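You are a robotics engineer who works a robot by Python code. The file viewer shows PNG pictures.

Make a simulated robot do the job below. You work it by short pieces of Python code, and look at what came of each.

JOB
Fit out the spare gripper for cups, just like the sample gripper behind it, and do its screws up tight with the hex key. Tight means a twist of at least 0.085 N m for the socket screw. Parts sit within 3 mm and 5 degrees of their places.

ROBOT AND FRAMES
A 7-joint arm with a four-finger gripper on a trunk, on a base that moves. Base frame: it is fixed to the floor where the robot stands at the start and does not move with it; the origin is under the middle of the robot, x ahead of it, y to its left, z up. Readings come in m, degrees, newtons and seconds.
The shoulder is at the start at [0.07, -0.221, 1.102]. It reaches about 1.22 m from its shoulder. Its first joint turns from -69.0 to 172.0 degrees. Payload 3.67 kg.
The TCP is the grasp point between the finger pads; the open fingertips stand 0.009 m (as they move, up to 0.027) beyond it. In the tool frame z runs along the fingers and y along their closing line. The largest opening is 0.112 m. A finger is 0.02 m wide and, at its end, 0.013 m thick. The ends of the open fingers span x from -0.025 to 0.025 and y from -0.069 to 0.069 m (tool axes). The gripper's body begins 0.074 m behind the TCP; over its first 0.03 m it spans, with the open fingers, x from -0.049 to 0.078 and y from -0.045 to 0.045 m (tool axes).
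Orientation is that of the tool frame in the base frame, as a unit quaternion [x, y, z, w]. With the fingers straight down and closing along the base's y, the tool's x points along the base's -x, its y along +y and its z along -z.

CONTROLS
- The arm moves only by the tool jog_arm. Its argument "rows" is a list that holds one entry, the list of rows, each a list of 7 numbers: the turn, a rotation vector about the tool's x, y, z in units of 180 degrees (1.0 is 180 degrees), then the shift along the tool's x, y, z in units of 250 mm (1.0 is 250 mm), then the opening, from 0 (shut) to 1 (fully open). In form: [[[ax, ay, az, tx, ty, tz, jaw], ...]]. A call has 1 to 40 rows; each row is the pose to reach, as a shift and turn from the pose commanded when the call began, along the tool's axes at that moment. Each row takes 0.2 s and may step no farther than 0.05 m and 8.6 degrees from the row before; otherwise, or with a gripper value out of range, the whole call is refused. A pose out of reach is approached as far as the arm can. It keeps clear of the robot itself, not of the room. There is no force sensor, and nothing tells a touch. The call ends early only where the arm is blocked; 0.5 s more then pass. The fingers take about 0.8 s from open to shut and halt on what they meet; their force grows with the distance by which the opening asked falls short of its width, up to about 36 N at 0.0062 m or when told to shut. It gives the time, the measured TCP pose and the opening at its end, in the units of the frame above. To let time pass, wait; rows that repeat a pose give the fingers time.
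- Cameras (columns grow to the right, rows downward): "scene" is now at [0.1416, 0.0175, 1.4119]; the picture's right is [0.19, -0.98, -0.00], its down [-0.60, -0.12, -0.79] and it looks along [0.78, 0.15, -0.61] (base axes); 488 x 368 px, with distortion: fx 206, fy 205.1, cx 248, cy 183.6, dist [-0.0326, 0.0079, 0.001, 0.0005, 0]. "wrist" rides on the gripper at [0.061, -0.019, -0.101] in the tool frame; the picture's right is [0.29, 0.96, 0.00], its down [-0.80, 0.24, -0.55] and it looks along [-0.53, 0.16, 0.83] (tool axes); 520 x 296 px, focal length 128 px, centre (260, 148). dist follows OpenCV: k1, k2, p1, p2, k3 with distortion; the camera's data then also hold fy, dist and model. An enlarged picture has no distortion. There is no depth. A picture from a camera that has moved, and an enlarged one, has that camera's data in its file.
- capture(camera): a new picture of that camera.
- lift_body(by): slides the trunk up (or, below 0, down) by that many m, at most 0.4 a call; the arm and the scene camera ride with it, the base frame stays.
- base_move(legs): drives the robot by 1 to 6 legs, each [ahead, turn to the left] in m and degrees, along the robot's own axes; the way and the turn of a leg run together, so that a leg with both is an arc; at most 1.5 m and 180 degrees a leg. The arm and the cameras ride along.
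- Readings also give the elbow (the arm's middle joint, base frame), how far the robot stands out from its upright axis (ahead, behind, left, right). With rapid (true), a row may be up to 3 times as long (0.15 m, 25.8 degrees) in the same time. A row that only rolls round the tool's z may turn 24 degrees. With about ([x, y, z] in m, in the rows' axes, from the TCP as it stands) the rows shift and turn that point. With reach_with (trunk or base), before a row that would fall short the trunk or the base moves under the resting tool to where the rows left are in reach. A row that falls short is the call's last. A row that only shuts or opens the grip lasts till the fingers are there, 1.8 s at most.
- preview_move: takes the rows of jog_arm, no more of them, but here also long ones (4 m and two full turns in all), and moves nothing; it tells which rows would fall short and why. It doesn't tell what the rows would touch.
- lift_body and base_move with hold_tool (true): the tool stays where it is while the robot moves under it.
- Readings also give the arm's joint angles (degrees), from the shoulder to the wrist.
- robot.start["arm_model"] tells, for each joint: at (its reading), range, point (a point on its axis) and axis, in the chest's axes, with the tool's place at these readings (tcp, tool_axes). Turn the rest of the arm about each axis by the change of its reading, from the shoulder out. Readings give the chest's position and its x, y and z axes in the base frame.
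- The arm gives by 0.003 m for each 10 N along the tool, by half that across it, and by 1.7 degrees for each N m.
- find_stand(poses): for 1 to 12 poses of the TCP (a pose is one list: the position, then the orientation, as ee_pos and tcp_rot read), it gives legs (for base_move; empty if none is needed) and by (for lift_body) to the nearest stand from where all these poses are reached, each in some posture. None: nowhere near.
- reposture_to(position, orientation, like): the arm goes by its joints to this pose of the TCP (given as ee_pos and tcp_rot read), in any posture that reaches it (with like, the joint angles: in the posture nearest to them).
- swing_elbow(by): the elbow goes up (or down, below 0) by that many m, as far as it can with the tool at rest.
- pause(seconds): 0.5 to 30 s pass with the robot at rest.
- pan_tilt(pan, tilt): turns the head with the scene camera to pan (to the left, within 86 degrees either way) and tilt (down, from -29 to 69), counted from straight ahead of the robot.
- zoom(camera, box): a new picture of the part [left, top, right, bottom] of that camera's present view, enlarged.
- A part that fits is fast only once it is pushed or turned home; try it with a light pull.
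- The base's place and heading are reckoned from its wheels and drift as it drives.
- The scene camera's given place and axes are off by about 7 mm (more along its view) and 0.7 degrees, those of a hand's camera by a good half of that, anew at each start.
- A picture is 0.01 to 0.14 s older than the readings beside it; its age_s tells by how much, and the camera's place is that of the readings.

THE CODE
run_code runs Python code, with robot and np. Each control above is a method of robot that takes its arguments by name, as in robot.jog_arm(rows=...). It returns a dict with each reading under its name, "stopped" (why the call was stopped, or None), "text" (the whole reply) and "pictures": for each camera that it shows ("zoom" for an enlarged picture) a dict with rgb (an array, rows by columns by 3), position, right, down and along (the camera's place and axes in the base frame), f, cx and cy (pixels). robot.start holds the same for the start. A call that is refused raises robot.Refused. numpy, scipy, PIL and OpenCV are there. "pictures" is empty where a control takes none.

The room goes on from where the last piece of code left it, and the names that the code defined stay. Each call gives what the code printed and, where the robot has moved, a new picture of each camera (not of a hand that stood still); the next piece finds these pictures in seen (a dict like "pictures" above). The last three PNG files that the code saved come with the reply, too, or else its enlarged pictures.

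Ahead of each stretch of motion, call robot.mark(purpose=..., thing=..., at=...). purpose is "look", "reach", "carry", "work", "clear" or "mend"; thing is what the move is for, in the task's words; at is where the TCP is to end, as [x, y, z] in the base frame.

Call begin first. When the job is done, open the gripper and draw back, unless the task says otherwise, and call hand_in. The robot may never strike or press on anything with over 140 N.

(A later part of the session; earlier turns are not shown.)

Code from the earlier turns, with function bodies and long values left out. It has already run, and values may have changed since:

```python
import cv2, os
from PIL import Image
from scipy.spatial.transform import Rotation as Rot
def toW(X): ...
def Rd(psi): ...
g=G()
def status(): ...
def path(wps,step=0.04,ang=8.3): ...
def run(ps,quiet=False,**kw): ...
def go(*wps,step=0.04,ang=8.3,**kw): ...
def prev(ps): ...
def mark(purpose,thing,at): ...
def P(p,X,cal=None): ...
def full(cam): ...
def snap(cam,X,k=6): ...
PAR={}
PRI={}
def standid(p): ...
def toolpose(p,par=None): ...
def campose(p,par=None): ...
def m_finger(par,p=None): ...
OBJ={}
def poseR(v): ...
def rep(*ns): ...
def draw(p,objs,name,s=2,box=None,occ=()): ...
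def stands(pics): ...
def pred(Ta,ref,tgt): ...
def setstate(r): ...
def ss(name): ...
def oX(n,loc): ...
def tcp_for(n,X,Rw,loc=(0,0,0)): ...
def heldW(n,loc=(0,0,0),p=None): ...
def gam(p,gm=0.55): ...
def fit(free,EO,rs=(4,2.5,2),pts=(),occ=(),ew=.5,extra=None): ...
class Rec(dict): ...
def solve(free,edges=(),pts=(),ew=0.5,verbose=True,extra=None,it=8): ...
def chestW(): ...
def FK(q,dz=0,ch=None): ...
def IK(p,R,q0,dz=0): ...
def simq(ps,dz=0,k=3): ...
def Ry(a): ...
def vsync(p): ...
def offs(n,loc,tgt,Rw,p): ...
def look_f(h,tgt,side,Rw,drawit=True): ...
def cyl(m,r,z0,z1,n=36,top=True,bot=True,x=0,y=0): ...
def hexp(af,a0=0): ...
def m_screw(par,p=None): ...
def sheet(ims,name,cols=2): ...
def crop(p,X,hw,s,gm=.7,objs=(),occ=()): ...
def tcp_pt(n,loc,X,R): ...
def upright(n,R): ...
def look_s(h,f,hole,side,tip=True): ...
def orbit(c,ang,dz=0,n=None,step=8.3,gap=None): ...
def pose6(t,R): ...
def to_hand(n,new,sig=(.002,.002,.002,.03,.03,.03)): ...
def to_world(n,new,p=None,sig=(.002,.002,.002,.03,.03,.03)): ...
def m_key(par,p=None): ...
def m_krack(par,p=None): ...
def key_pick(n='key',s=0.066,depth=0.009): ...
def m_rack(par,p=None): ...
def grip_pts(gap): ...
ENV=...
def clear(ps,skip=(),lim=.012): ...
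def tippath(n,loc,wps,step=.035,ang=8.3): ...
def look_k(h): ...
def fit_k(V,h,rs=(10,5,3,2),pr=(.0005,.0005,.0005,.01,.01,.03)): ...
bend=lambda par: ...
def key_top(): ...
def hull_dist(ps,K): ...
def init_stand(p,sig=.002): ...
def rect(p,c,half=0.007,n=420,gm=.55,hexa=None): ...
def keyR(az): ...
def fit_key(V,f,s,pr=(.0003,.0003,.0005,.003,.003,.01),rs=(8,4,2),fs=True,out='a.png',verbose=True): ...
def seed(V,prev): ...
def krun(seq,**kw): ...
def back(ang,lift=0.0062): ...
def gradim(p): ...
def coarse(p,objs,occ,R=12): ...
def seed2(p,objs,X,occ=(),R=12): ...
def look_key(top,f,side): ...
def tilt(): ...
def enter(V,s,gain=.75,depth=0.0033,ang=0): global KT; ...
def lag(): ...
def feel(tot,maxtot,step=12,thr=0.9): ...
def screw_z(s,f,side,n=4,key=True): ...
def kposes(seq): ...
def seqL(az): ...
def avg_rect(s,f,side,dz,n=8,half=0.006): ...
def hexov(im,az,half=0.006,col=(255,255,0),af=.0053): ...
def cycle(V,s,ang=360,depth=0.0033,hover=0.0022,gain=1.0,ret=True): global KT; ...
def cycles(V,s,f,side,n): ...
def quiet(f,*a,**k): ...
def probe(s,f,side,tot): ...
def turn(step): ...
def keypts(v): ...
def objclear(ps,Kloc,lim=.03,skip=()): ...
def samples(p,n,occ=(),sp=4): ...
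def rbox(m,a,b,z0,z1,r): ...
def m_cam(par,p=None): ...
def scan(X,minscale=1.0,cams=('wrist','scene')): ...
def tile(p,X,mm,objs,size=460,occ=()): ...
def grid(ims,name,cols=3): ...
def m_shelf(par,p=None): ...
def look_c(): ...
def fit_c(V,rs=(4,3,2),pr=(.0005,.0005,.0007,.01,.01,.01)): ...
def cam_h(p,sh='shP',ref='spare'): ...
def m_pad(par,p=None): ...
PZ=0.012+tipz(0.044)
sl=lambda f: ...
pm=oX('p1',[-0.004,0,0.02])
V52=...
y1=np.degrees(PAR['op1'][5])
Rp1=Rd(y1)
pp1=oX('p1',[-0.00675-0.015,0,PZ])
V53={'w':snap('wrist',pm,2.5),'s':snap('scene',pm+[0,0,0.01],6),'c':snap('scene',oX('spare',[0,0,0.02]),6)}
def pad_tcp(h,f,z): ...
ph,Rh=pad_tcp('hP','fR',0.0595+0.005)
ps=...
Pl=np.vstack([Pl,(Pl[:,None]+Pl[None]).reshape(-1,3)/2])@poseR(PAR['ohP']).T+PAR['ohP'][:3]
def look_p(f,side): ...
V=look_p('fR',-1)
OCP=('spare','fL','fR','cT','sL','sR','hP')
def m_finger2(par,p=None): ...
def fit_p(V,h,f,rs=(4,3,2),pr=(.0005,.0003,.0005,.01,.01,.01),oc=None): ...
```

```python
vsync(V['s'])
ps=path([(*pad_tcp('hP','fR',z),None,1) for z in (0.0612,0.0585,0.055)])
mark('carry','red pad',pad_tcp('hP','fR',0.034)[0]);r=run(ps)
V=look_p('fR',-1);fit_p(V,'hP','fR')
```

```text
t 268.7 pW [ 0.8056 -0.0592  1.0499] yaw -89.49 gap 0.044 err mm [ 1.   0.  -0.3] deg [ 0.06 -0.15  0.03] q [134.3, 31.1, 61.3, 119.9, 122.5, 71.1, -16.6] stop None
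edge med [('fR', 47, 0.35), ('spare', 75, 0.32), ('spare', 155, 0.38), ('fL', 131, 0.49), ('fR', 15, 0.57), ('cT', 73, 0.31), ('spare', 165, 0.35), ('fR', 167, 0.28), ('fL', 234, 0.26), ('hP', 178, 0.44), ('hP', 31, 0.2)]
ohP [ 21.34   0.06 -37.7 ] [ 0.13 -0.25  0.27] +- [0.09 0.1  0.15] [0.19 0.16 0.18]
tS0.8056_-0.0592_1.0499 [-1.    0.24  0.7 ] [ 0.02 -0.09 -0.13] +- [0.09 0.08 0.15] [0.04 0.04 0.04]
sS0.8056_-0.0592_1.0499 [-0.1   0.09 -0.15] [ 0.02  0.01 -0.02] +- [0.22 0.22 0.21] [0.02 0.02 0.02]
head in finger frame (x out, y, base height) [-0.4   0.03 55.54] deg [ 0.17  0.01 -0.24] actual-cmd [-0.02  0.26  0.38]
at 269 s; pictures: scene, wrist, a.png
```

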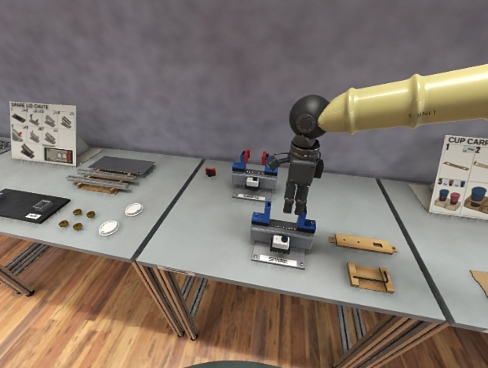

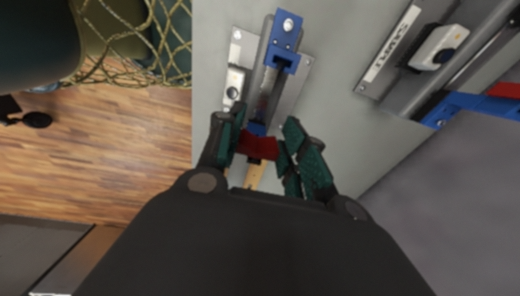

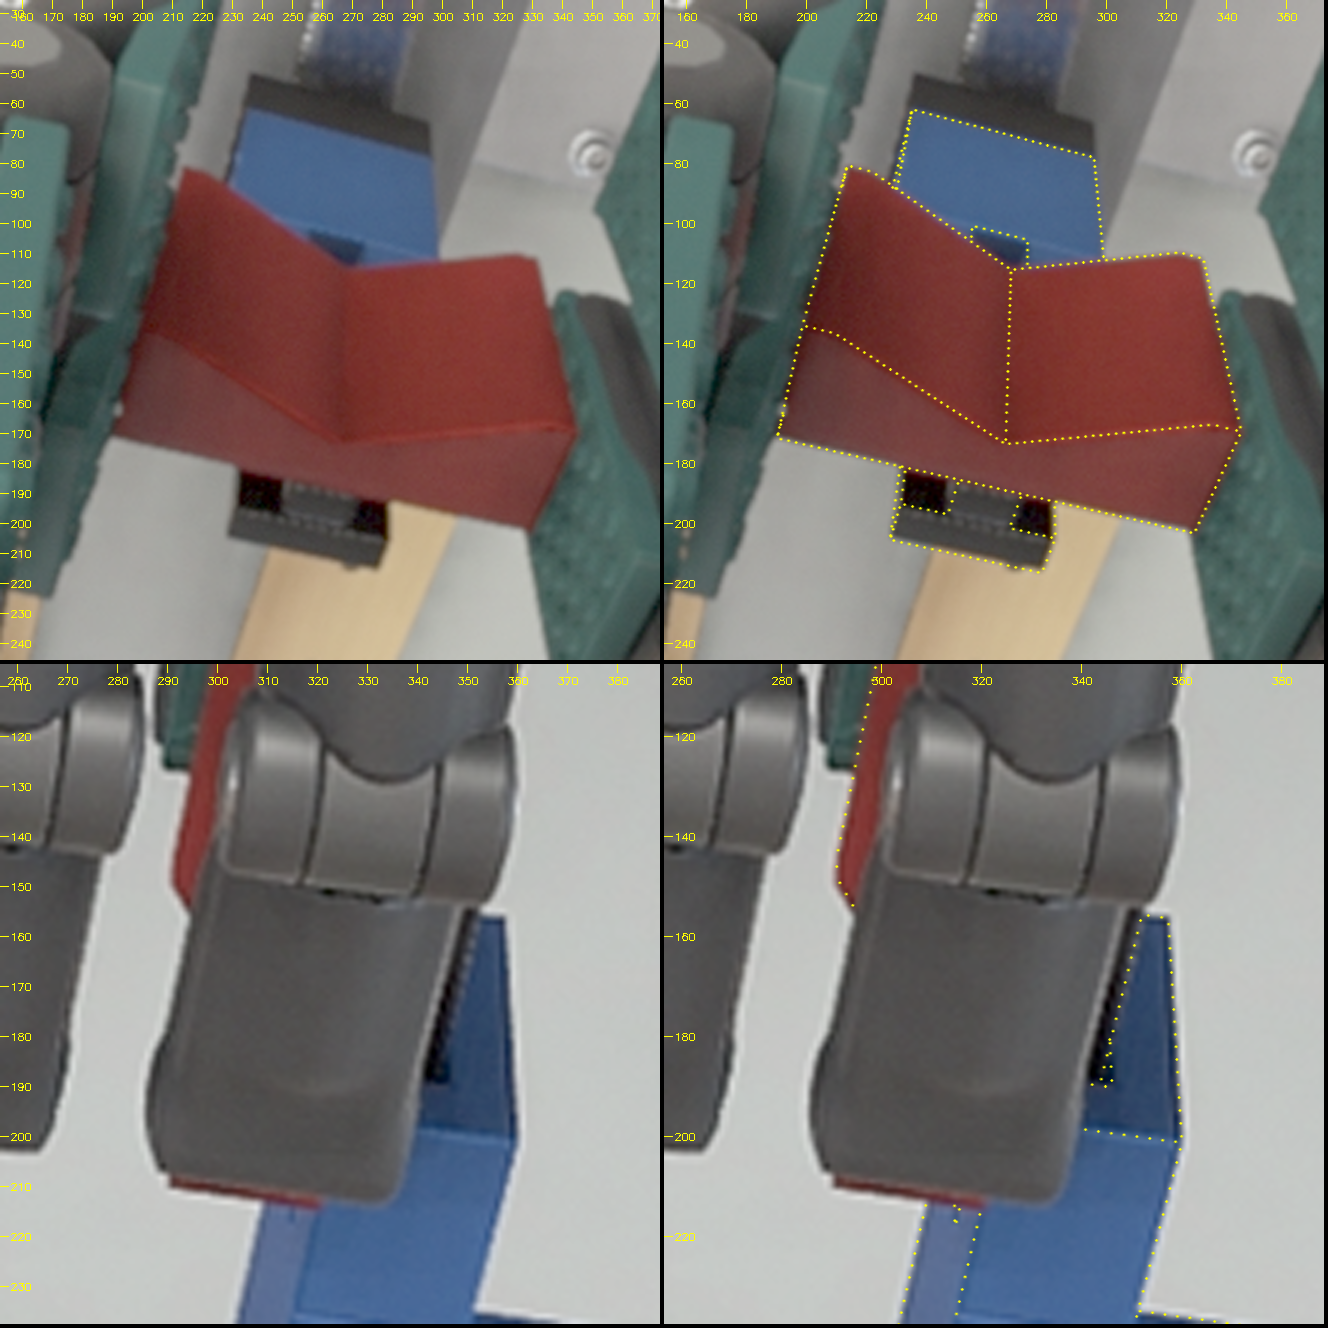

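```python
vsync(V['s'])
ps=path([(*pad_tcp('hP','fR',z),None,n) for z,n in ((0.036,3),(0.030,2))])
mark('work','red pad',pad_tcp('hP','fR',0.034)[0]);r=run(ps)
V=look_p('fR',-1);PAR['t'+standid(V['s'])][2]=0;fit_p(V,'hP','fR')
```

```text
t 269.9 pW [ 0.8036 -0.0606  1.0291] yaw -89.05 gap 0.044 err mm [-0.9 -1.3  4.1] deg [-0.41  0.19  0.33] q [133.0, 30.7, 60.3, 120.6, 120.9, 69.8, -16.3] stop None
edge med [('fR', 54, 0.36), ('spare', 50, 0.23), ('spare', 131, 0.43), ('fL', 138, 0.41), ('fR', 21, 0.45), ('cT', 76, 0.41), ('spare', 168, 0.33), ('fR', 145, 0.2), ('fL', 233, 0.29), ('hP', 174, 0.4), ('hP', 21, 0.16)]
ohP [ 21.38   0.09 -37.66] [ 0.12 -0.26  0.37] +- [0.09 0.1  0.16] [0.2  0.16 0.2 ]
tS0.8036_-0.0606_1.0291 [0.59 1.21 0.05] [ 0.11 -0.14 -0.11] +- [0.06 0.06 0.11] [0.05 0.05 0.03]
sS0.8036_-0.0606_1.0291 [-0.09  0.09 -0.11] [ 0.02  0.01 -0.01] +- [0.22 0.22 0.21] [0.02 0.02 0.02]
head in finger frame (x out, y, base height) [ 0.27 -0.17 34.31] deg [-0.07 -0.31  0.32] actual-cmd [-0.27 -0.09  4.12]
at 270 s; pictures: scene, wrist, a.png
```

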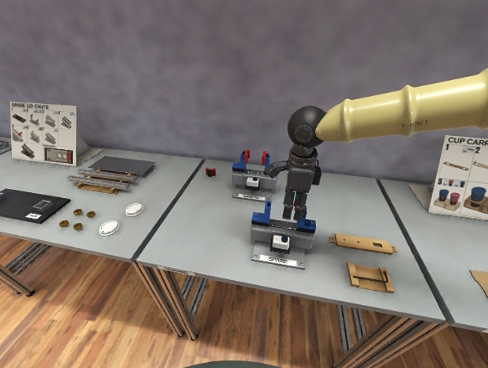

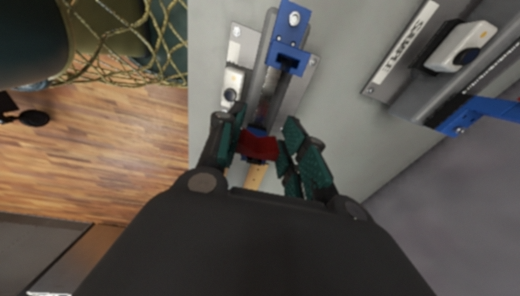

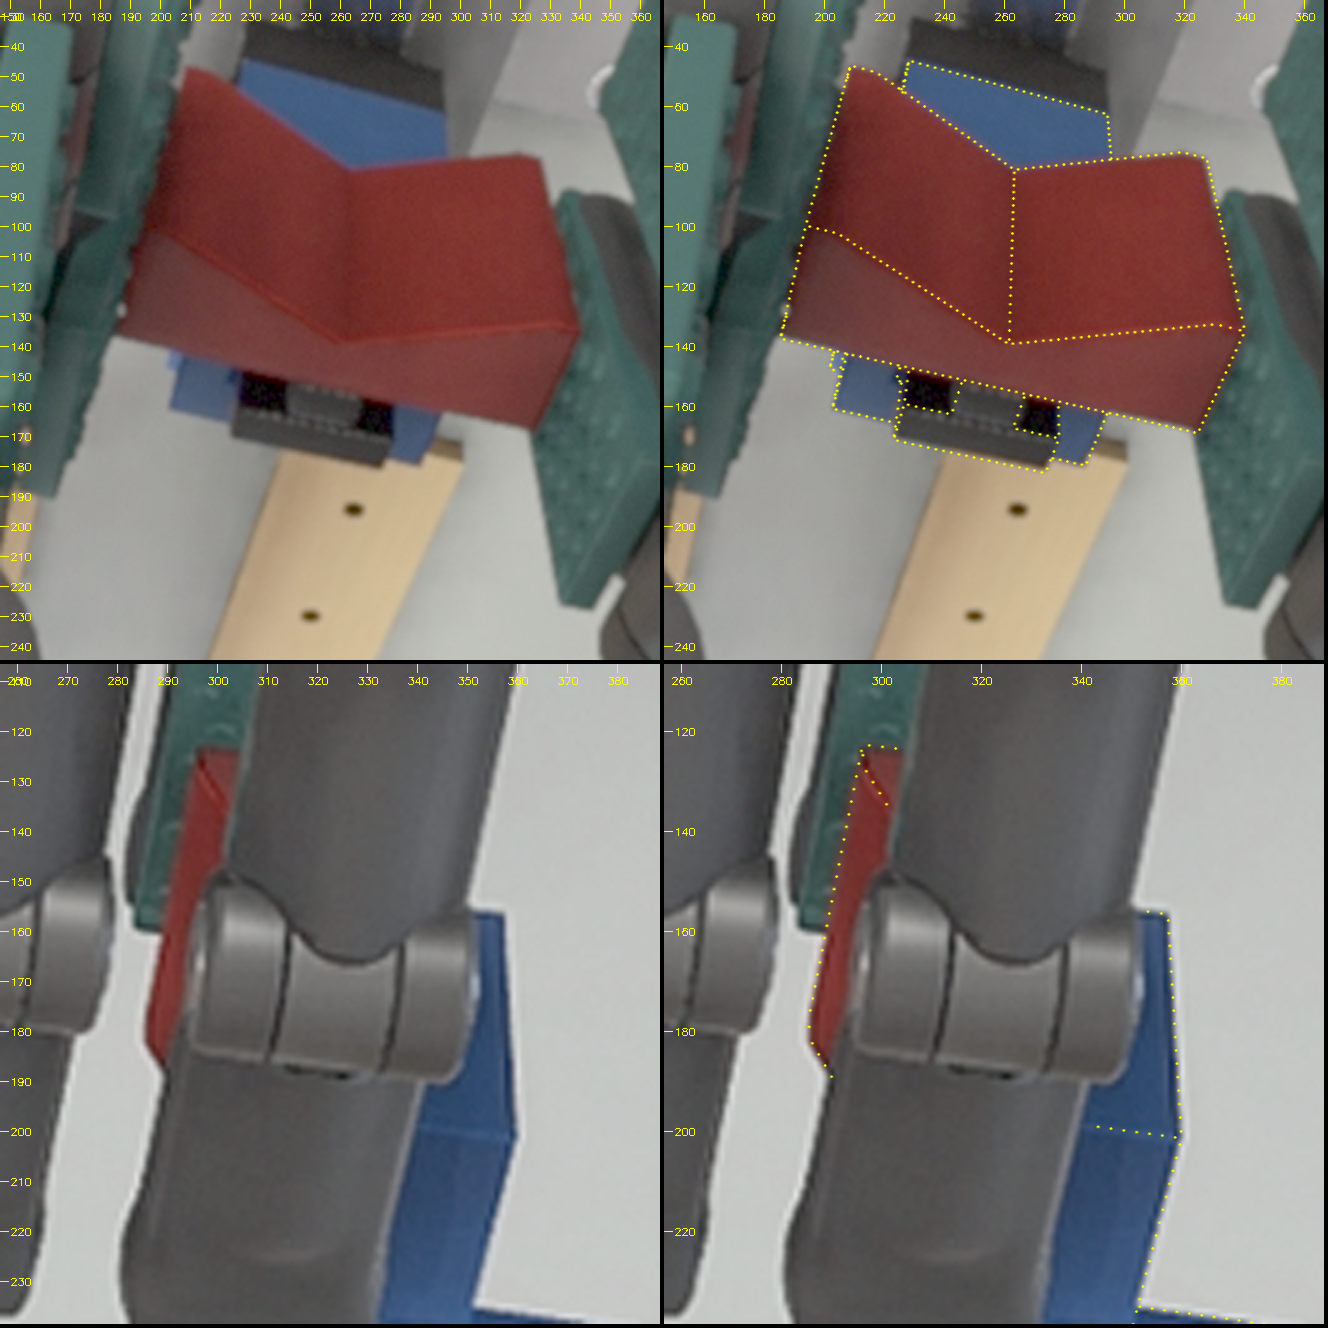

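```python
zact=toolpose(V['s'])[0][2]
mark('work','red pad',[g.cp[0],g.cp[1],zact])
r=go(([g.cp[0],g.cp[1],zact+0.0018],None,None,2))
V=look_p('fR',-1);PAR['t'+standid(V['s'])][2]=0;fit_p(V,'hP','fR')
```

```text
t 270.7 pW [ 0.8052 -0.0599  1.0296] yaw -89.04 gap 0.044 err mm [ 0.7 -0.6 -1.4] deg [-0.05  0.39  0.34] q [133.0, 31.0, 60.4, 120.6, 121.2, 69.7, -16.5] stop None
edge med [('fR', 53, 0.4), ('spare', 50, 0.27), ('spare', 131, 0.46), ('fL', 136, 0.43), ('fR', 23, 0.59), ('cT', 78, 0.38), ('spare', 165, 0.27), ('fR', 145, 0.22), ('fL', 233, 0.29), ('hP', 174, 0.42), ('hP', 22, 0.2)]
ohP [ 21.36   0.06 -37.61] [ 0.14 -0.27  0.42] +- [0.1  0.11 0.16] [0.2  0.16 0.2 ]
tS0.8052_-0.0599_1.0296 [-0.64  0.3   0.06] [ 0.08 -0.14 -0.11] +- [0.06 0.06 0.11] [0.05 0.05 0.04]
sS0.8052_-0.0599_1.0296 [-0.05  0.11 -0.13] [ 0.    0.01 -0.01] +- [0.22 0.22 0.21] [0.02 0.02 0.02]
head in finger frame (x out, y, base height) [ 0.28  0.   34.67] deg [-0.24  0.01  0.38] actual-cmd [ 0.05 -0.32 -1.33]
at 271 s; pictures: scene, wrist, a.png
```

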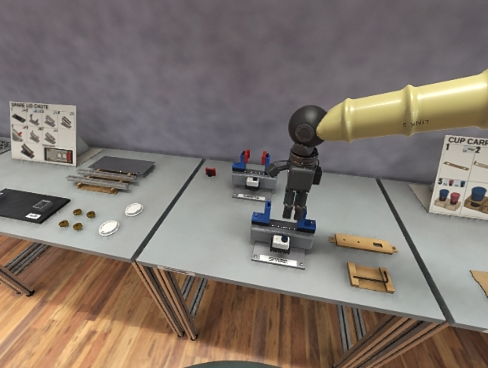

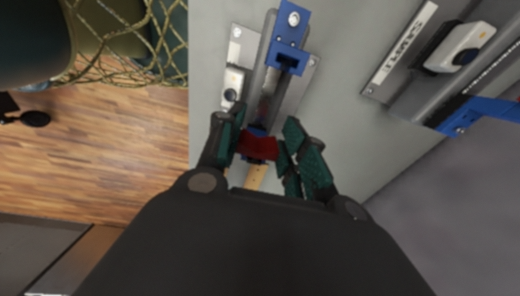

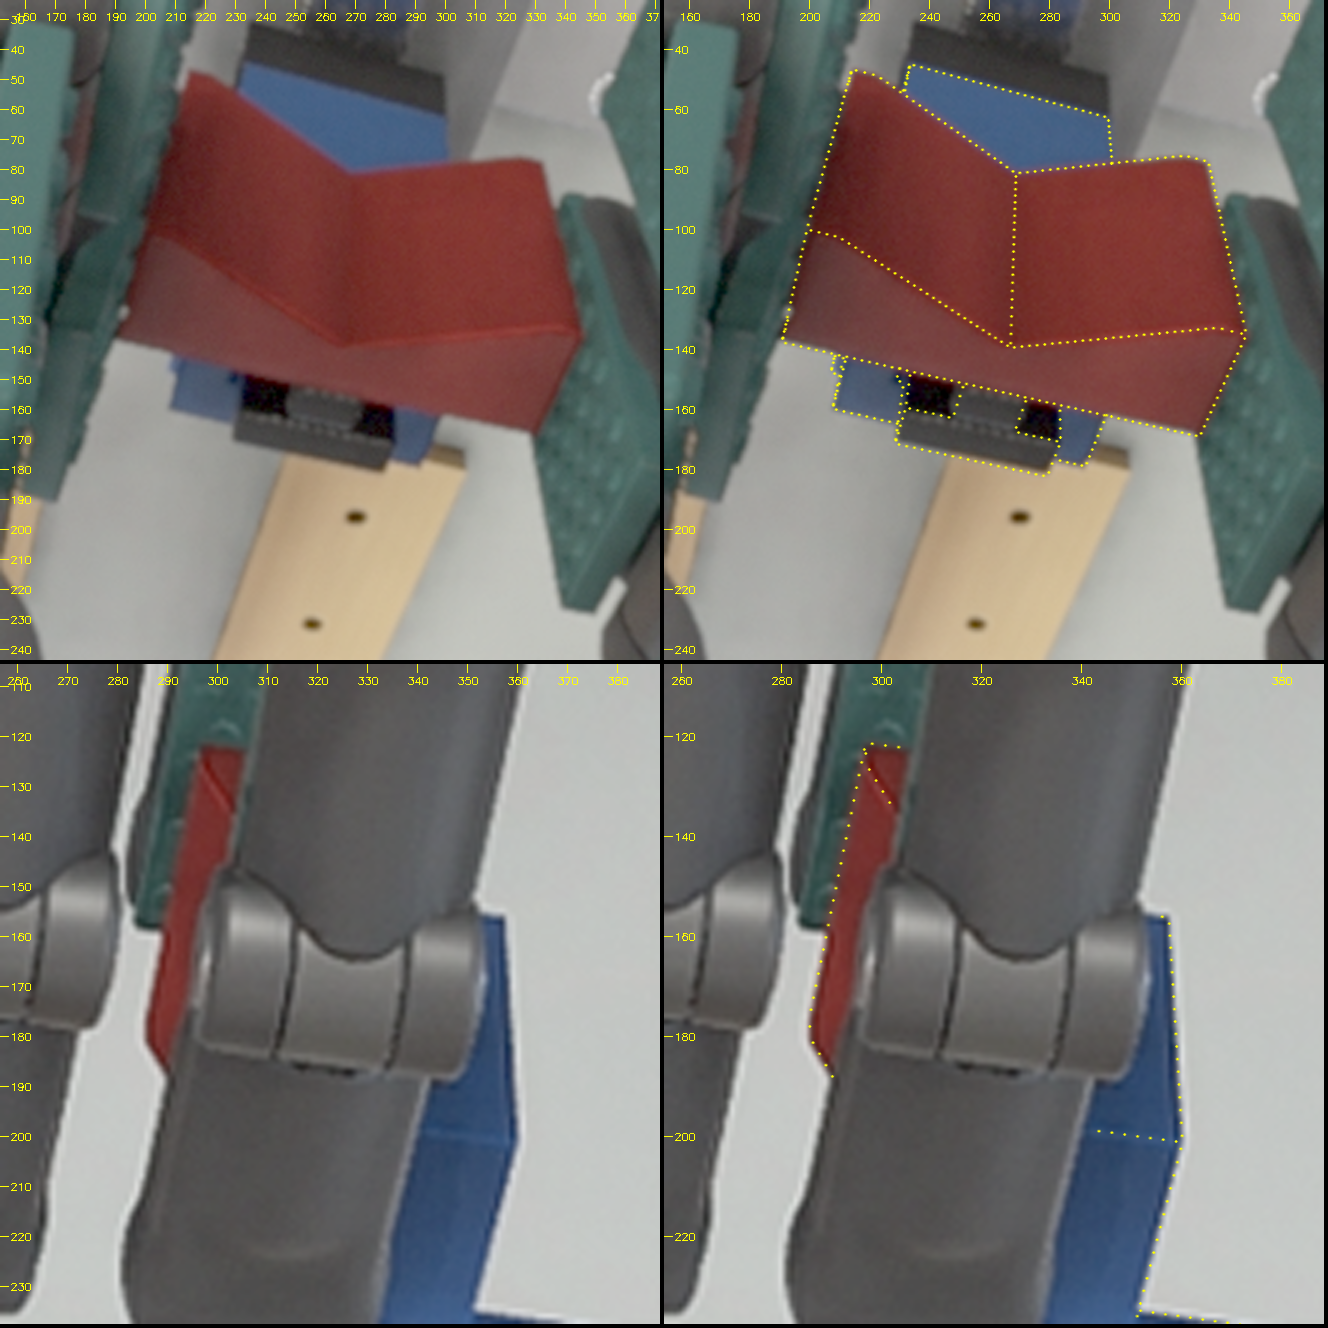

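```python
r=go((g.cp+[0,0,0.0012],None,None,1))
V=look_p('fR',-1);PAR['t'+standid(V['s'])][2]=0;fit_p(V,'hP','fR')
```

```text
t 271.2 pW [ 0.8059 -0.059   1.0293] yaw -88.94 gap 0.044 err mm [ 1.5  0.3 -2.8] deg [-0.01  0.32  0.44] q [133.1, 31.0, 60.5, 120.5, 121.3, 69.9, -16.6] stop None
edge med [('fR', 50, 0.35), ('spare', 52, 0.33), ('spare', 137, 0.43), ('fL', 135, 0.43), ('fR', 21, 0.55), ('cT', 73, 0.46), ('spare', 163, 0.3), ('fR', 149, 0.22), ('fL', 234, 0.29), ('hP', 173, 0.44), ('hP', 21, 0.14)]
ohP [ 21.38   0.1  -37.64] [ 0.22 -0.37  0.46] +- [0.1  0.11 0.16] [0.2  0.16 0.2 ]
tS0.8059_-0.0590_1.0293 [-1.3  -0.6   2.17] [ 0.04 -0.11 -0.18] +- [0.06 0.06 0.11] [0.04 0.05 0.04]
sS0.8059_-0.0590_1.0293 [-0.06  0.14 -0.11] [ 0.01  0.01 -0.01] +- [0.22 0.22 0.21] [0.02 0.02 0.02]
head in finger frame (x out, y, base height) [ 0.31  0.2  36.53] deg [-0.12 -0.08  0.46] actual-cmd [ 0.17 -0.33 -0.64]
at 271 s; pictures: scene, wrist, a.png
```

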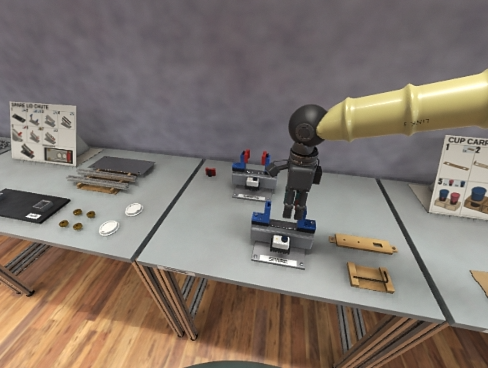

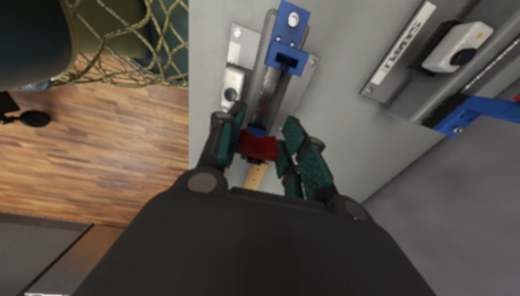

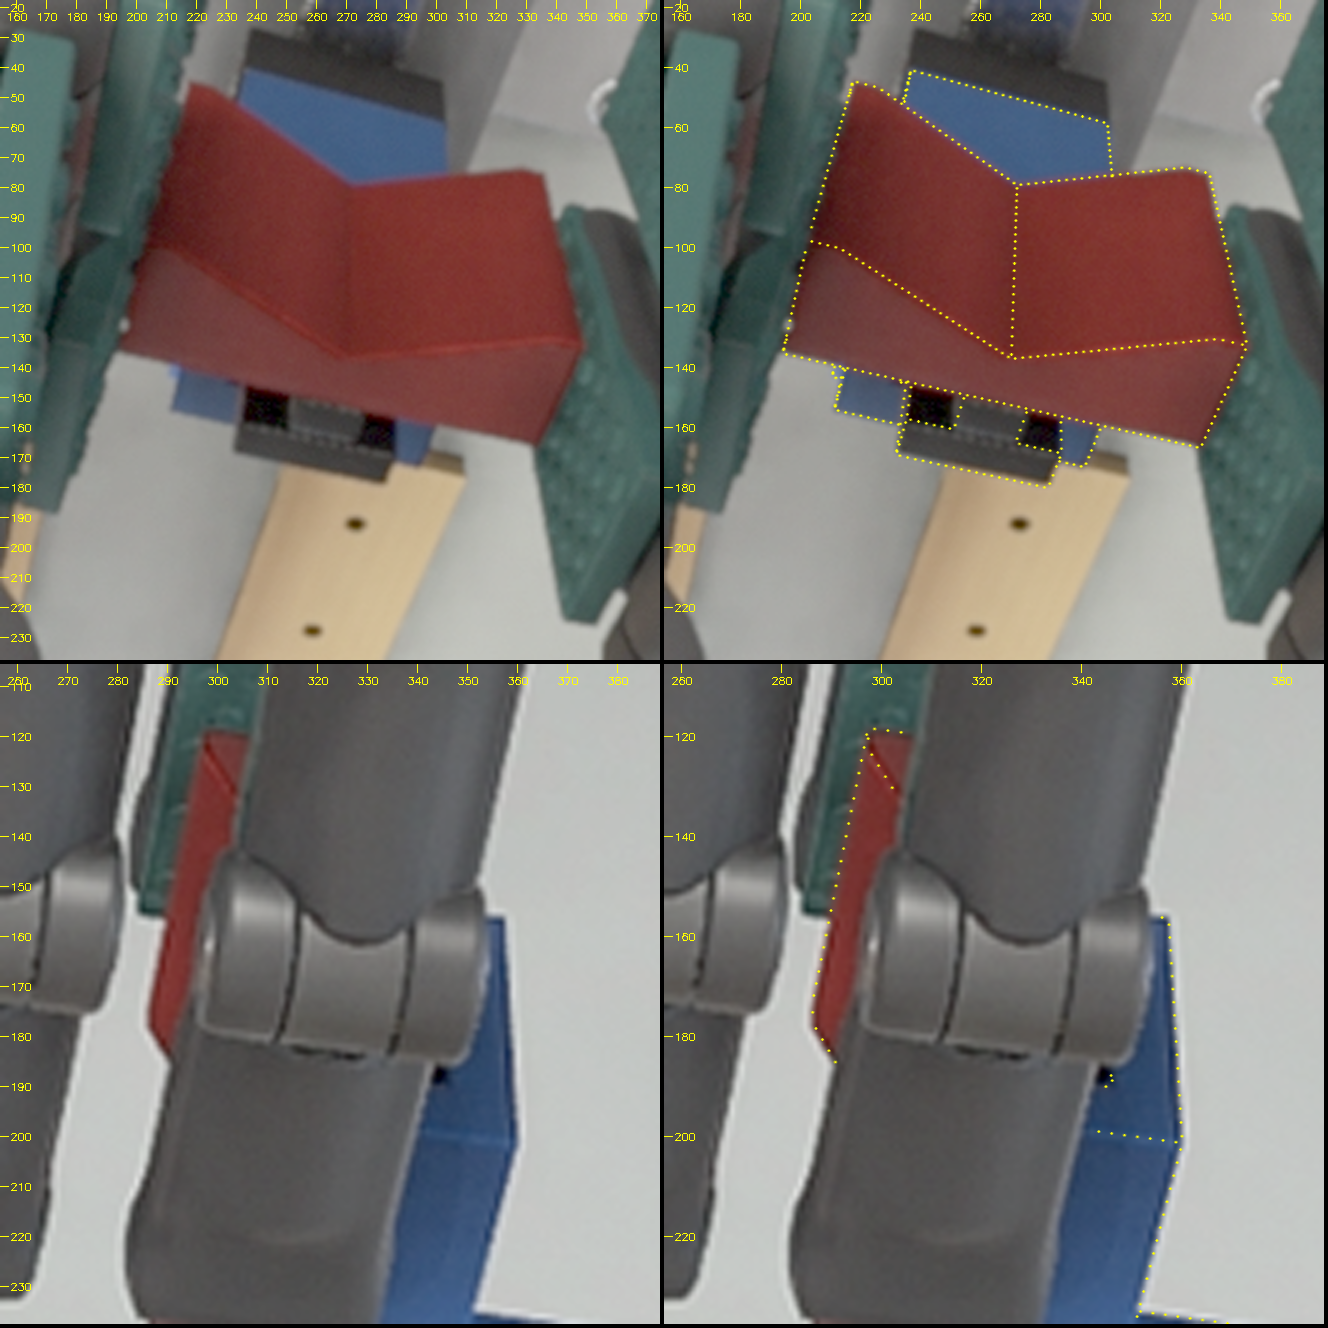

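```python
zact=toolpose(V['s'])[0][2];zs=zact-(0.03653-0.0343)
mark('mend','red pad',[g.cp[0],g.cp[1],zs])
r=go(([g.cp[0],g.cp[1],zs-0.003],None,None,1),([g.cp[0],g.cp[1],zs-0.008],None,None,2))
V=look_p('fR',-1);PAR['t'+standid(V['s'])][2]=zs-V['s']['tp'][2];fit_p(V,'hP','fR')
```

```text
t 272.0 pW [ 0.8052 -0.0585  1.0288] yaw -89.02 gap 0.044 err mm [0.7 0.8 7.5] deg [-0.72  0.12  0.36] q [133.0, 30.5, 60.2, 120.5, 120.8, 69.9, -16.1] stop None
edge med [('fR', 55, 0.38), ('spare', 45, 0.28), ('spare', 128, 0.45), ('fL', 125, 0.5), ('fR', 21, 0.42), ('cT', 76, 0.42), ('spare', 162, 0.3), ('fR', 145, 0.21), ('fL', 233, 0.33), ('hP', 176, 0.41), ('hP', 21, 0.15)]
ohP [ 21.47   0.11 -37.63] [ 0.17 -0.59  0.42] +- [0.1  0.11 0.16] [0.2  0.16 0.2 ]
tS0.8052_-0.0585_1.0288 [-0.79 -0.57  0.17] [ 0.06 -0.17 -0.17] +- [0.06 0.06 0.11] [0.05 0.05 0.04]
sS0.8052_-0.0585_1.0288 [-0.03  0.12 -0.13] [ 0.01  0.01 -0.  ] +- [0.22 0.22 0.21] [0.02 0.02 0.02]
head in finger frame (x out, y, base height) [ 0.33  0.11 34.35] deg [ 0.08 -1.01  0.34] actual-cmd [-0.07  0.19  7.66]
at 272 s; pictures: scene, wrist, a.png
```

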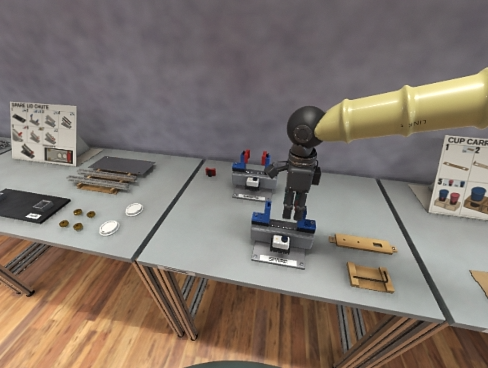

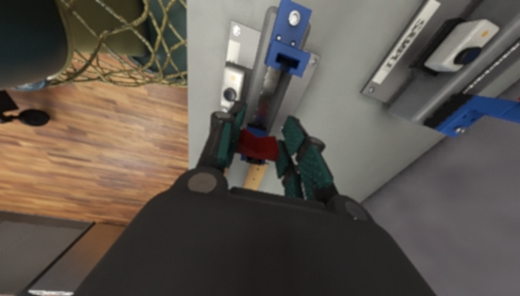

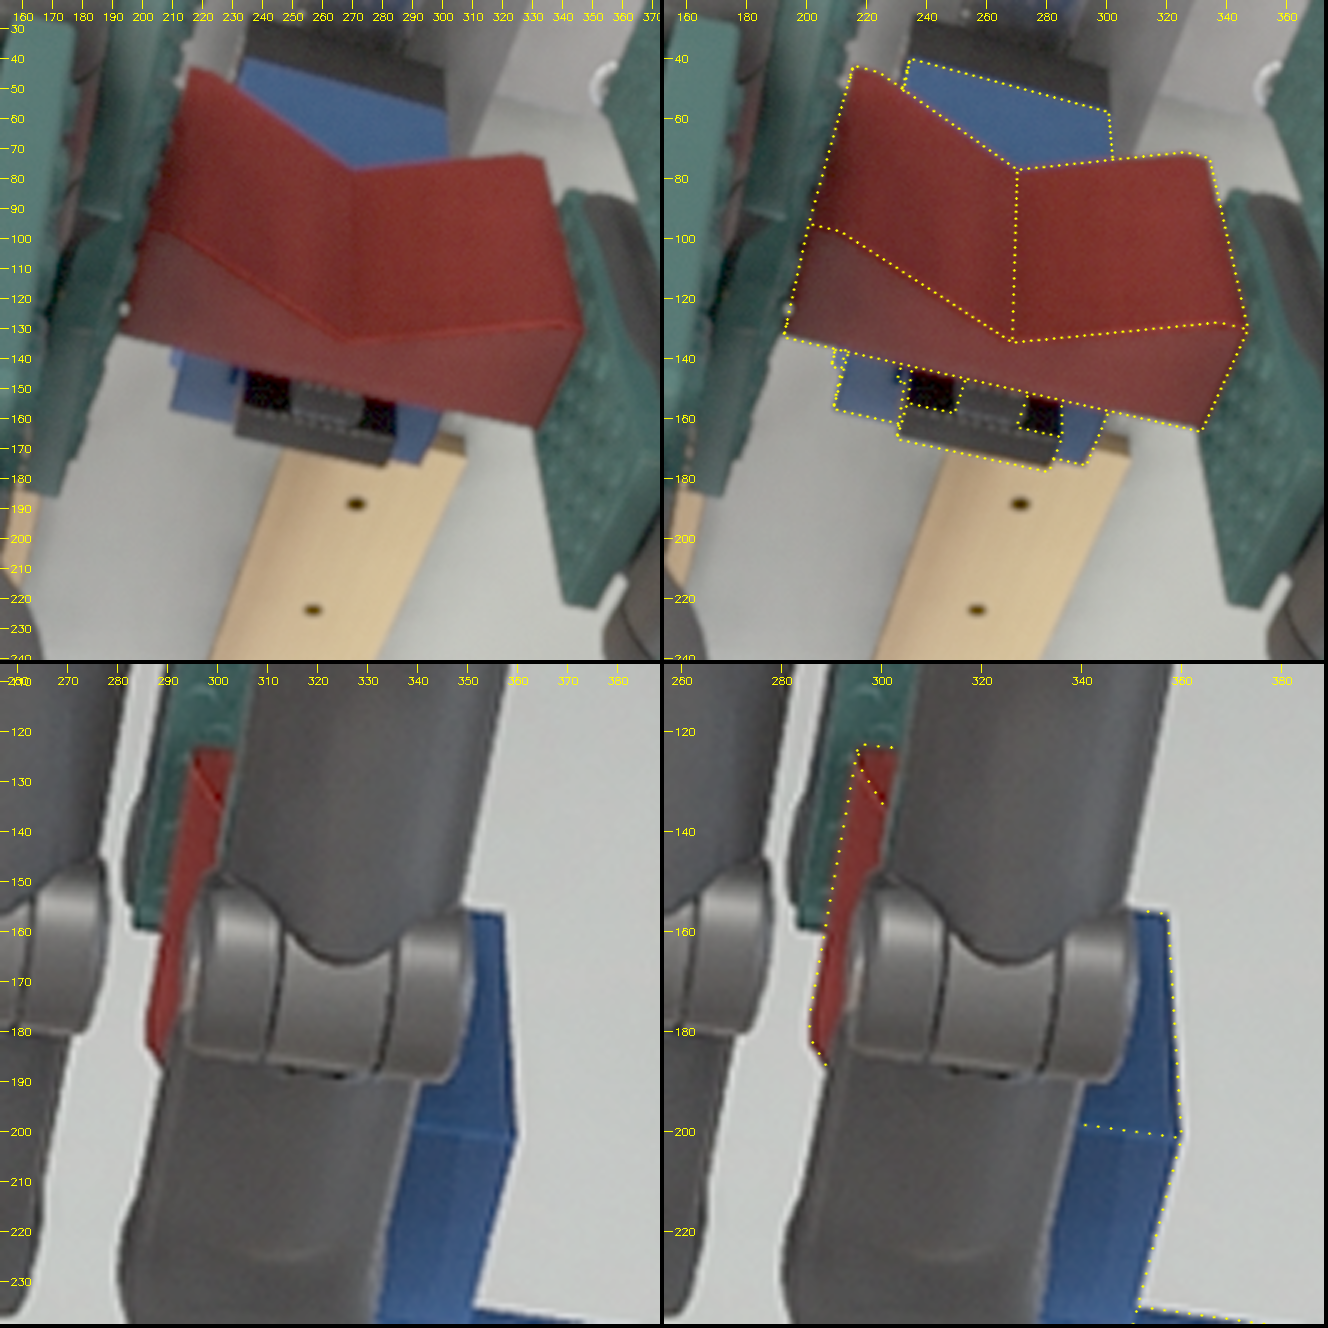

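```python
to_world('hP','pR',V['s']);ENV['padR']=[0.782,0.827,-0.091,-0.066,0.99,1.028]
p0=np.array([g.cp[0],g.cp[1],zs-0.0012])
y2=np.degrees(PAR['op2'][5])-180;Rp2=Rd(y2);pp2=oX('p2',[-0.00675+0.015,0,PZ])
Ra=g.cR;sl=lambda f:Rot.from_rotvec((Rp2*Ra.inv()).as_rotvec()*f)*Ra
ps1=path([(p0,None,None,1),(p0,None,0.058,1)])
sv=(g.cp,g.cR,g.cj);g.cp,g.cR,g.cj=ps1[-1]
ps2=path([(p0+[0,0,0.02],None,0.06,1),(p0+[0.002,0.003,0.045],None,0.06,1),([0.85,0.02,1.085],sl(.2),0.06),([0.96,0.20,1.05],sl(.6),0.06),([1.07,0.295,0.975],sl(.92),0.06),(pp2+[-0.006,0,0.052],Rp2,0.06),(pp2+[0,0,0.035],Rp2,0.06)])
g.cp,g.cR,g.cj=sv
clear(ps2,lim=.03,skip=('pad1',));print(len(ps2));prev(ps1+ps2);simq(ps2,k=4)
```

```text
clearance {'upR': (0.0154, 0), 'padR': (0.0073, 0), 'samp': (0.0255, 13), 'pad2': (0.0133, 18)}
19
every row is in reach
0 [134.  31.  62. 120. 122.  71. -16.] 0.0 [ 0.65 -0.5   1.4 ]
4 [129.  23.  68. 108. 124.  76. -34.] 0.0 [ 0.69 -0.43  1.4 ]
8 [116.  11.  78.  90. 116.  84. -57.] 0.0 [ 0.77 -0.32  1.32]
12 [103.  -1.  88.  69. 103.  93. -86.] 0.0 [ 0.81 -0.2   1.21]
16 [  96.  -16.   89.   39.   95.   93. -121.] 0.0 [ 0.79 -0.07  1.15]
18 [  93.  -23.   89.   25.   94.   92. -133.] 0.0 [ 0.77 -0.02  1.13]
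at 272 s; pictures: scene, wrist
```

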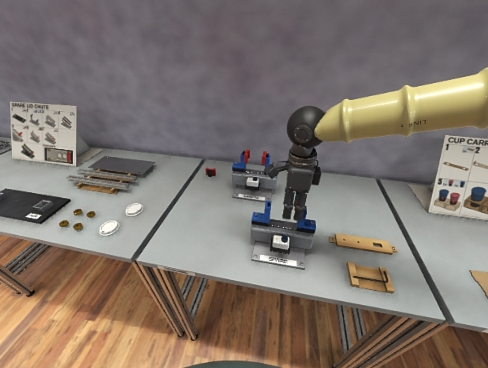

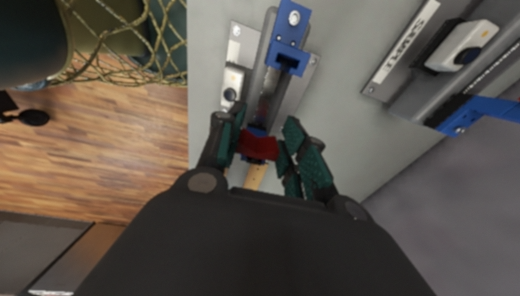

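```python
def armclear(ps,dz=0,q0=None,boxes=('padR','upL','upR','sampF')):
    q=np.array(q0 if q0 is not None else g.r['joint angles']);best={};
    for i,(p,R,j) in enumerate(ps):
        q,e=IK(p,R,q,dz);J=np.array(FK(q,dz)[2])
        X=np.vstack([J[a]+(J[a+1]-J[a])*s for a in range(1,5) for s in np.linspace(0,1,12)])
        for n in boxes:
            b=ENV[n];lo,hi=np.array(b[::2]),np.array(b[1::2]);d=np.linalg.norm(np.maximum(0,np.maximum(lo-X,X-hi)),axis=1).min()
            if d<best.get(n,(9,))[0]: best[n]=(round(float(d),3),i)
    print('dz',dz,'q',np.round(q),'err',round(e,1),'elbow',np.round(J[3],3),'shoulder',np.round(J[1],3),best);return q
full2=ps2+[(pp2,Rp2,0.5)]
for dz in (0,0.06,0.10,0.15): armclear(full2,dz)
def route(pp,Rp):
    sl=lambda f:Rot.from_rotvec((Rp*Ra.inv()).as_rotvec()*f)*Ra
    sv=(g.cp,g.cR,g.cj);g.cp,g.cR,g.cj=ps1[-1]
    o=path([(p0+[0,0,0.02],None,0.06,1),(p0+[0.002,0.003,0.045],None,0.06,1),([0.85,0.02,1.085],sl(.2),0.06),([0.96,0.20,1.05],sl(.6),0.06),([1.07,0.295,0.975],sl(.92),0.06),(pp+[-0.006,0,0.052],Rp,0.06),(pp+[0,0,0.035],Rp,0.06),(pp,Rp,0.06)])
    g.cp,g.cR,g.cj=sv;return o
print('psi -180');armclear(route(pp2,Rd(y2-180)),0)
for a in (20,-20): 
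    R_=Rp2*Ry(a);c=oX('p2',[-0.00675,0,0.024]);pp=c-R_.apply([-0.015,0,0.0138]);print(a,R_.apply([0,0,1]));armclear(route(pp,R_),0)
```

```text
dz 0 q [  91.  -22.   88.   26.   93.   90. -132.] err 0.0 elbow [ 0.77  -0.021  1.107] shoulder [ 0.305 -0.256  1.098] {'padR': (0.091, 19), 'upL': (0.091, 19), 'upR': (0.109, 19), 'sampF': (0.102, 19)}
dz 0.06 q [  87.  -23.   88.   25.   90.   87. -133.] err 0.0 elbow [ 0.768 -0.018  1.133] shoulder [ 0.305 -0.256  1.158] {'padR': (0.116, 19), 'upL': (0.113, 19), 'upR': (0.133, 19), 'sampF': (0.109, 19)}
dz 0.1 q [  84.  -23.   90.   24.   86.   86. -133.] err 1.3 elbow [ 0.765 -0.015  1.148] shoulder [ 0.305 -0.256  1.198] {'padR': (0.131, 19), 'upL': (0.124, 19), 'upR': (0.148, 19), 'sampF': (0.113, 19)}
dz 0.15 q [  80.  -23.   90.   23.   83.   83. -134.] err 5.5 elbow [ 0.761 -0.015  1.17 ] shoulder [ 0.305 -0.256  1.248] {'padR': (0.152, 19), 'upL': (0.142, 19), 'upR': (0.168, 19), 'sampF': (0.119, 19)}
psi -180
dz 0 q [ 95. -23.  73.  25. 109.  86.  47.] err 0.0 elbow [ 0.768 -0.018  1.128] shoulder [ 0.305 -0.256  1.098] {'padR': (0.112, 19), 'upL': (0.111, 19), 'upR': (0.129, 19), 'sampF': (0.111, 19)}
20 [-0.342  -0.0031 -0.9397]
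dz 0 q [  90.  -23.   90.   18.  103.  100. -137.] err 49.3 elbow [ 0.767 -0.015  1.101] shoulder [ 0.305 -0.256  1.098] {'padR': (0.09, 19), 'upL': (0.085, 19), 'upR': (0.109, 19), 'sampF': (0.082, 19)}
-20 [ 0.342   0.0031 -0.9397]
dz 0 q [  95.  -12.   80.   53.   82.   76. -112.] err 0.0 elbow [ 0.803 -0.106  1.134] shoulder [ 0.305 -0.256  1.098] {'padR': (0.103, 19), 'upL': (0.123, 19), 'upR': (0.115, 19), 'sampF': (0.113, 19)}
at 272 s; pictures: none, as the robot has not moved
```

```python
ps_=full('scene');J=np.array(FK(np.array(g.r['joint angles']))[2]);print(np.round(J,3),toW(np.array(g.r['elbow'])))
im=ps_['rgb'].copy()
o,Rcam=campose(ps_)
for s in np.linspace(0,1,8):
    X=J[3]+(J[5]-J[3])*s;a=J[5]-J[3];nn=np.cross(a,X-o);nn/=np.linalg.norm(nn)
    for rr,col in ((0,(255,0,0)),(0.04,(0,255,0)),(-0.04,(0,255,0)),(0.06,(0,0,255)),(-0.06,(0,0,255))):
        u,v=P(ps_,X+nn*rr)[0]
        if 0<u<488 and 0<v<368: cv2.circle(im,(int(u),int(v)),1,col,-1)
Image.fromarray(im[20:220,248:]).resize((960,800)).save('a.png')
for a,dz in ((-10,0),(-10,0.06),(-15,0.06),(-15,0.1)): 
    R_=Rp2*Ry(a);c=oX('p2',[-0.00675,0,0.026]);pp=c-R_.apply([-0.015,0,0.0138]);print(a);armclear(route(pp,R_),dz)
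```

```text
[[ 0.304 -0.17   1.098]
 [ 0.305 -0.256  1.098]
 [ 0.404 -0.334  1.19 ]
 [ 0.658 -0.489  1.402]
 [ 0.728 -0.353  1.365]
 [ 0.807 -0.058  1.25 ]
 [ 0.807 -0.058  1.195]] [ 0.6573 -0.4885  1.4032]
-10
dz 0 q [  93.  -16.   84.   43.   88.   82. -121.] err 0.0 elbow [ 0.794 -0.078  1.119] shoulder [ 0.305 -0.256  1.098] {'padR': (0.091, 19), 'upL': (0.108, 19), 'upR': (0.102, 19), 'sampF': (0.105, 19)}
-10
dz 0.06 q [  90.  -16.   81.   42.   88.   79. -121.] err 0.0 elbow [ 0.794 -0.075  1.152] shoulder [ 0.305 -0.256  1.158] {'padR': (0.122, 19), 'upL': (0.133, 19), 'upR': (0.134, 19), 'sampF': (0.114, 19)}
-15
dz 0.06 q [  90.  -14.   81.   48.   82.   76. -116.] err 0.0 elbow [ 0.8   -0.092  1.151] shoulder [ 0.305 -0.256  1.158] {'padR': (0.119, 19), 'upL': (0.134, 19), 'upR': (0.131, 19), 'sampF': (0.115, 19)}
-15
dz 0.1 q [  89.  -15.   77.   47.   84.   73. -116.] err 0.0 elbow [ 0.797 -0.086  1.178] shoulder [ 0.305 -0.256  1.198] {'padR': (0.144, 19), 'upL': (0.154, 19), 'upR': (0.157, 19), 'sampF': (0.121, 19)}
at 272 s; pictures: a.png
```

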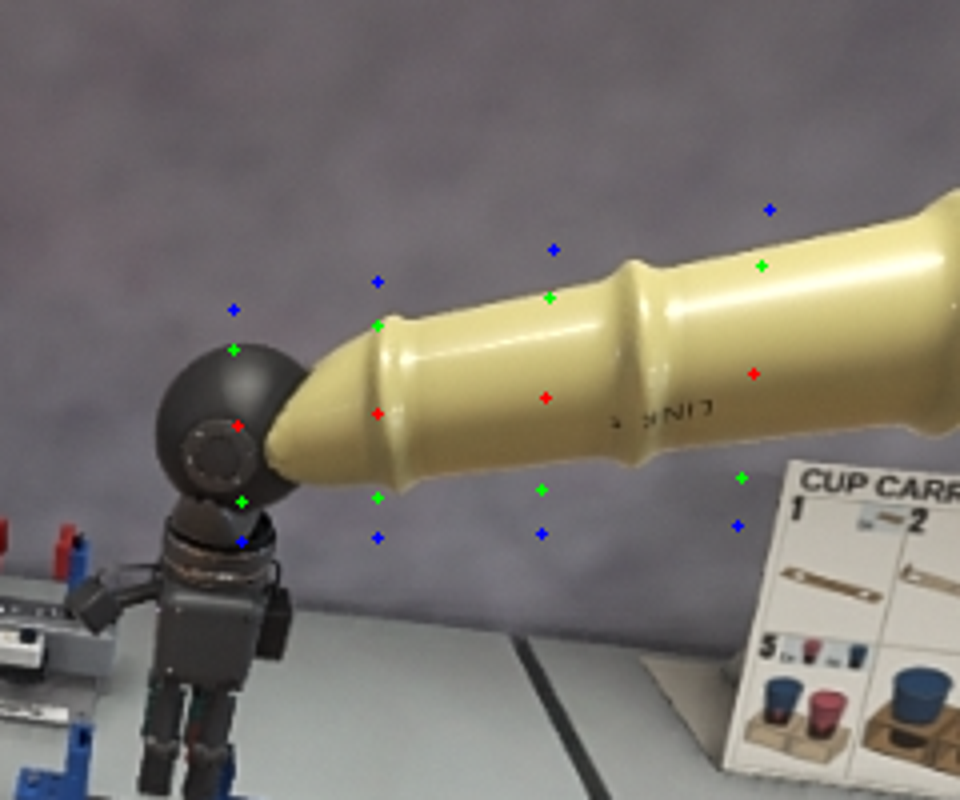

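```python
mark('clear','red pad',p0+[0,0,0.06]);r=run(ps1)
r=robot.lift_body(by=0.06);setstate(r);g.cp=g.cp+[0,0,0.06];status()
Rq2=Rp2*Ry(-10)
def pad2_tcp(): return oX('p2',[-0.00675,0,0.026])-Rq2.apply([-0.015,0,0.0138])
pp2=pad2_tcp();Ra=g.cR;sl=lambda f:Rot.from_rotvec((Rq2*Ra.inv()).as_rotvec()*f)*Ra
ps2=path([([0.85,0.02,1.09],sl(.2),0.06),([0.96,0.20,1.05],sl(.6),0.06),([1.065,0.295,0.975],sl(.92),0.06),(pp2+[-0.008,0,0.052],Rq2,0.06),(pp2+[-0.003,0,0.034],Rq2,0.06)])
clear(ps2,lim=.03,skip=('pad1',));armclear(ps2);prev(ps2+[(pp2,Rq2,.5)])
# the fitted pad, seen as the sample's was
pq=snap('scene',oX('spare',[0,0,0.03]),6);stands([pq]);draw(pq,['pR','fR','fL'],'a.png',2,occ=('spare',))
```

```text
t 272.7 pW [ 0.806  -0.0588  1.0278] yaw -89.01 gap 0.0581 err mm [ 1.5  0.5 -0.3] deg [-0.36  0.18  0.37] q [133.0, 30.7, 60.3, 120.6, 120.8, 69.7, -16.2] stop None
t 274.0 pW [ 0.8063 -0.0601  1.0868] yaw -89.10 gap 0.0581 err mm [ 1.9 -0.8 -1.3] deg [-0.21  0.12  0.28] q [132.9, 30.9, 60.3, 120.8, 120.7, 69.6, -16.1] stop None
clearance {'samp': (0.0259, 11), 'pad2': (0.0121, 16)}
dz 0 q [  91.  -15.   85.   44.   85.   82. -120.] err 0.0 elbow [ 0.799 -0.083  1.16 ] shoulder [ 0.307 -0.255  1.158] {'padR': (0.131, 16), 'upL': (0.147, 16), 'upR': (0.143, 16), 'sampF': (0.135, 16)}
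every row is in reach
at 274 s; pictures: scene, wrist, a.png
```

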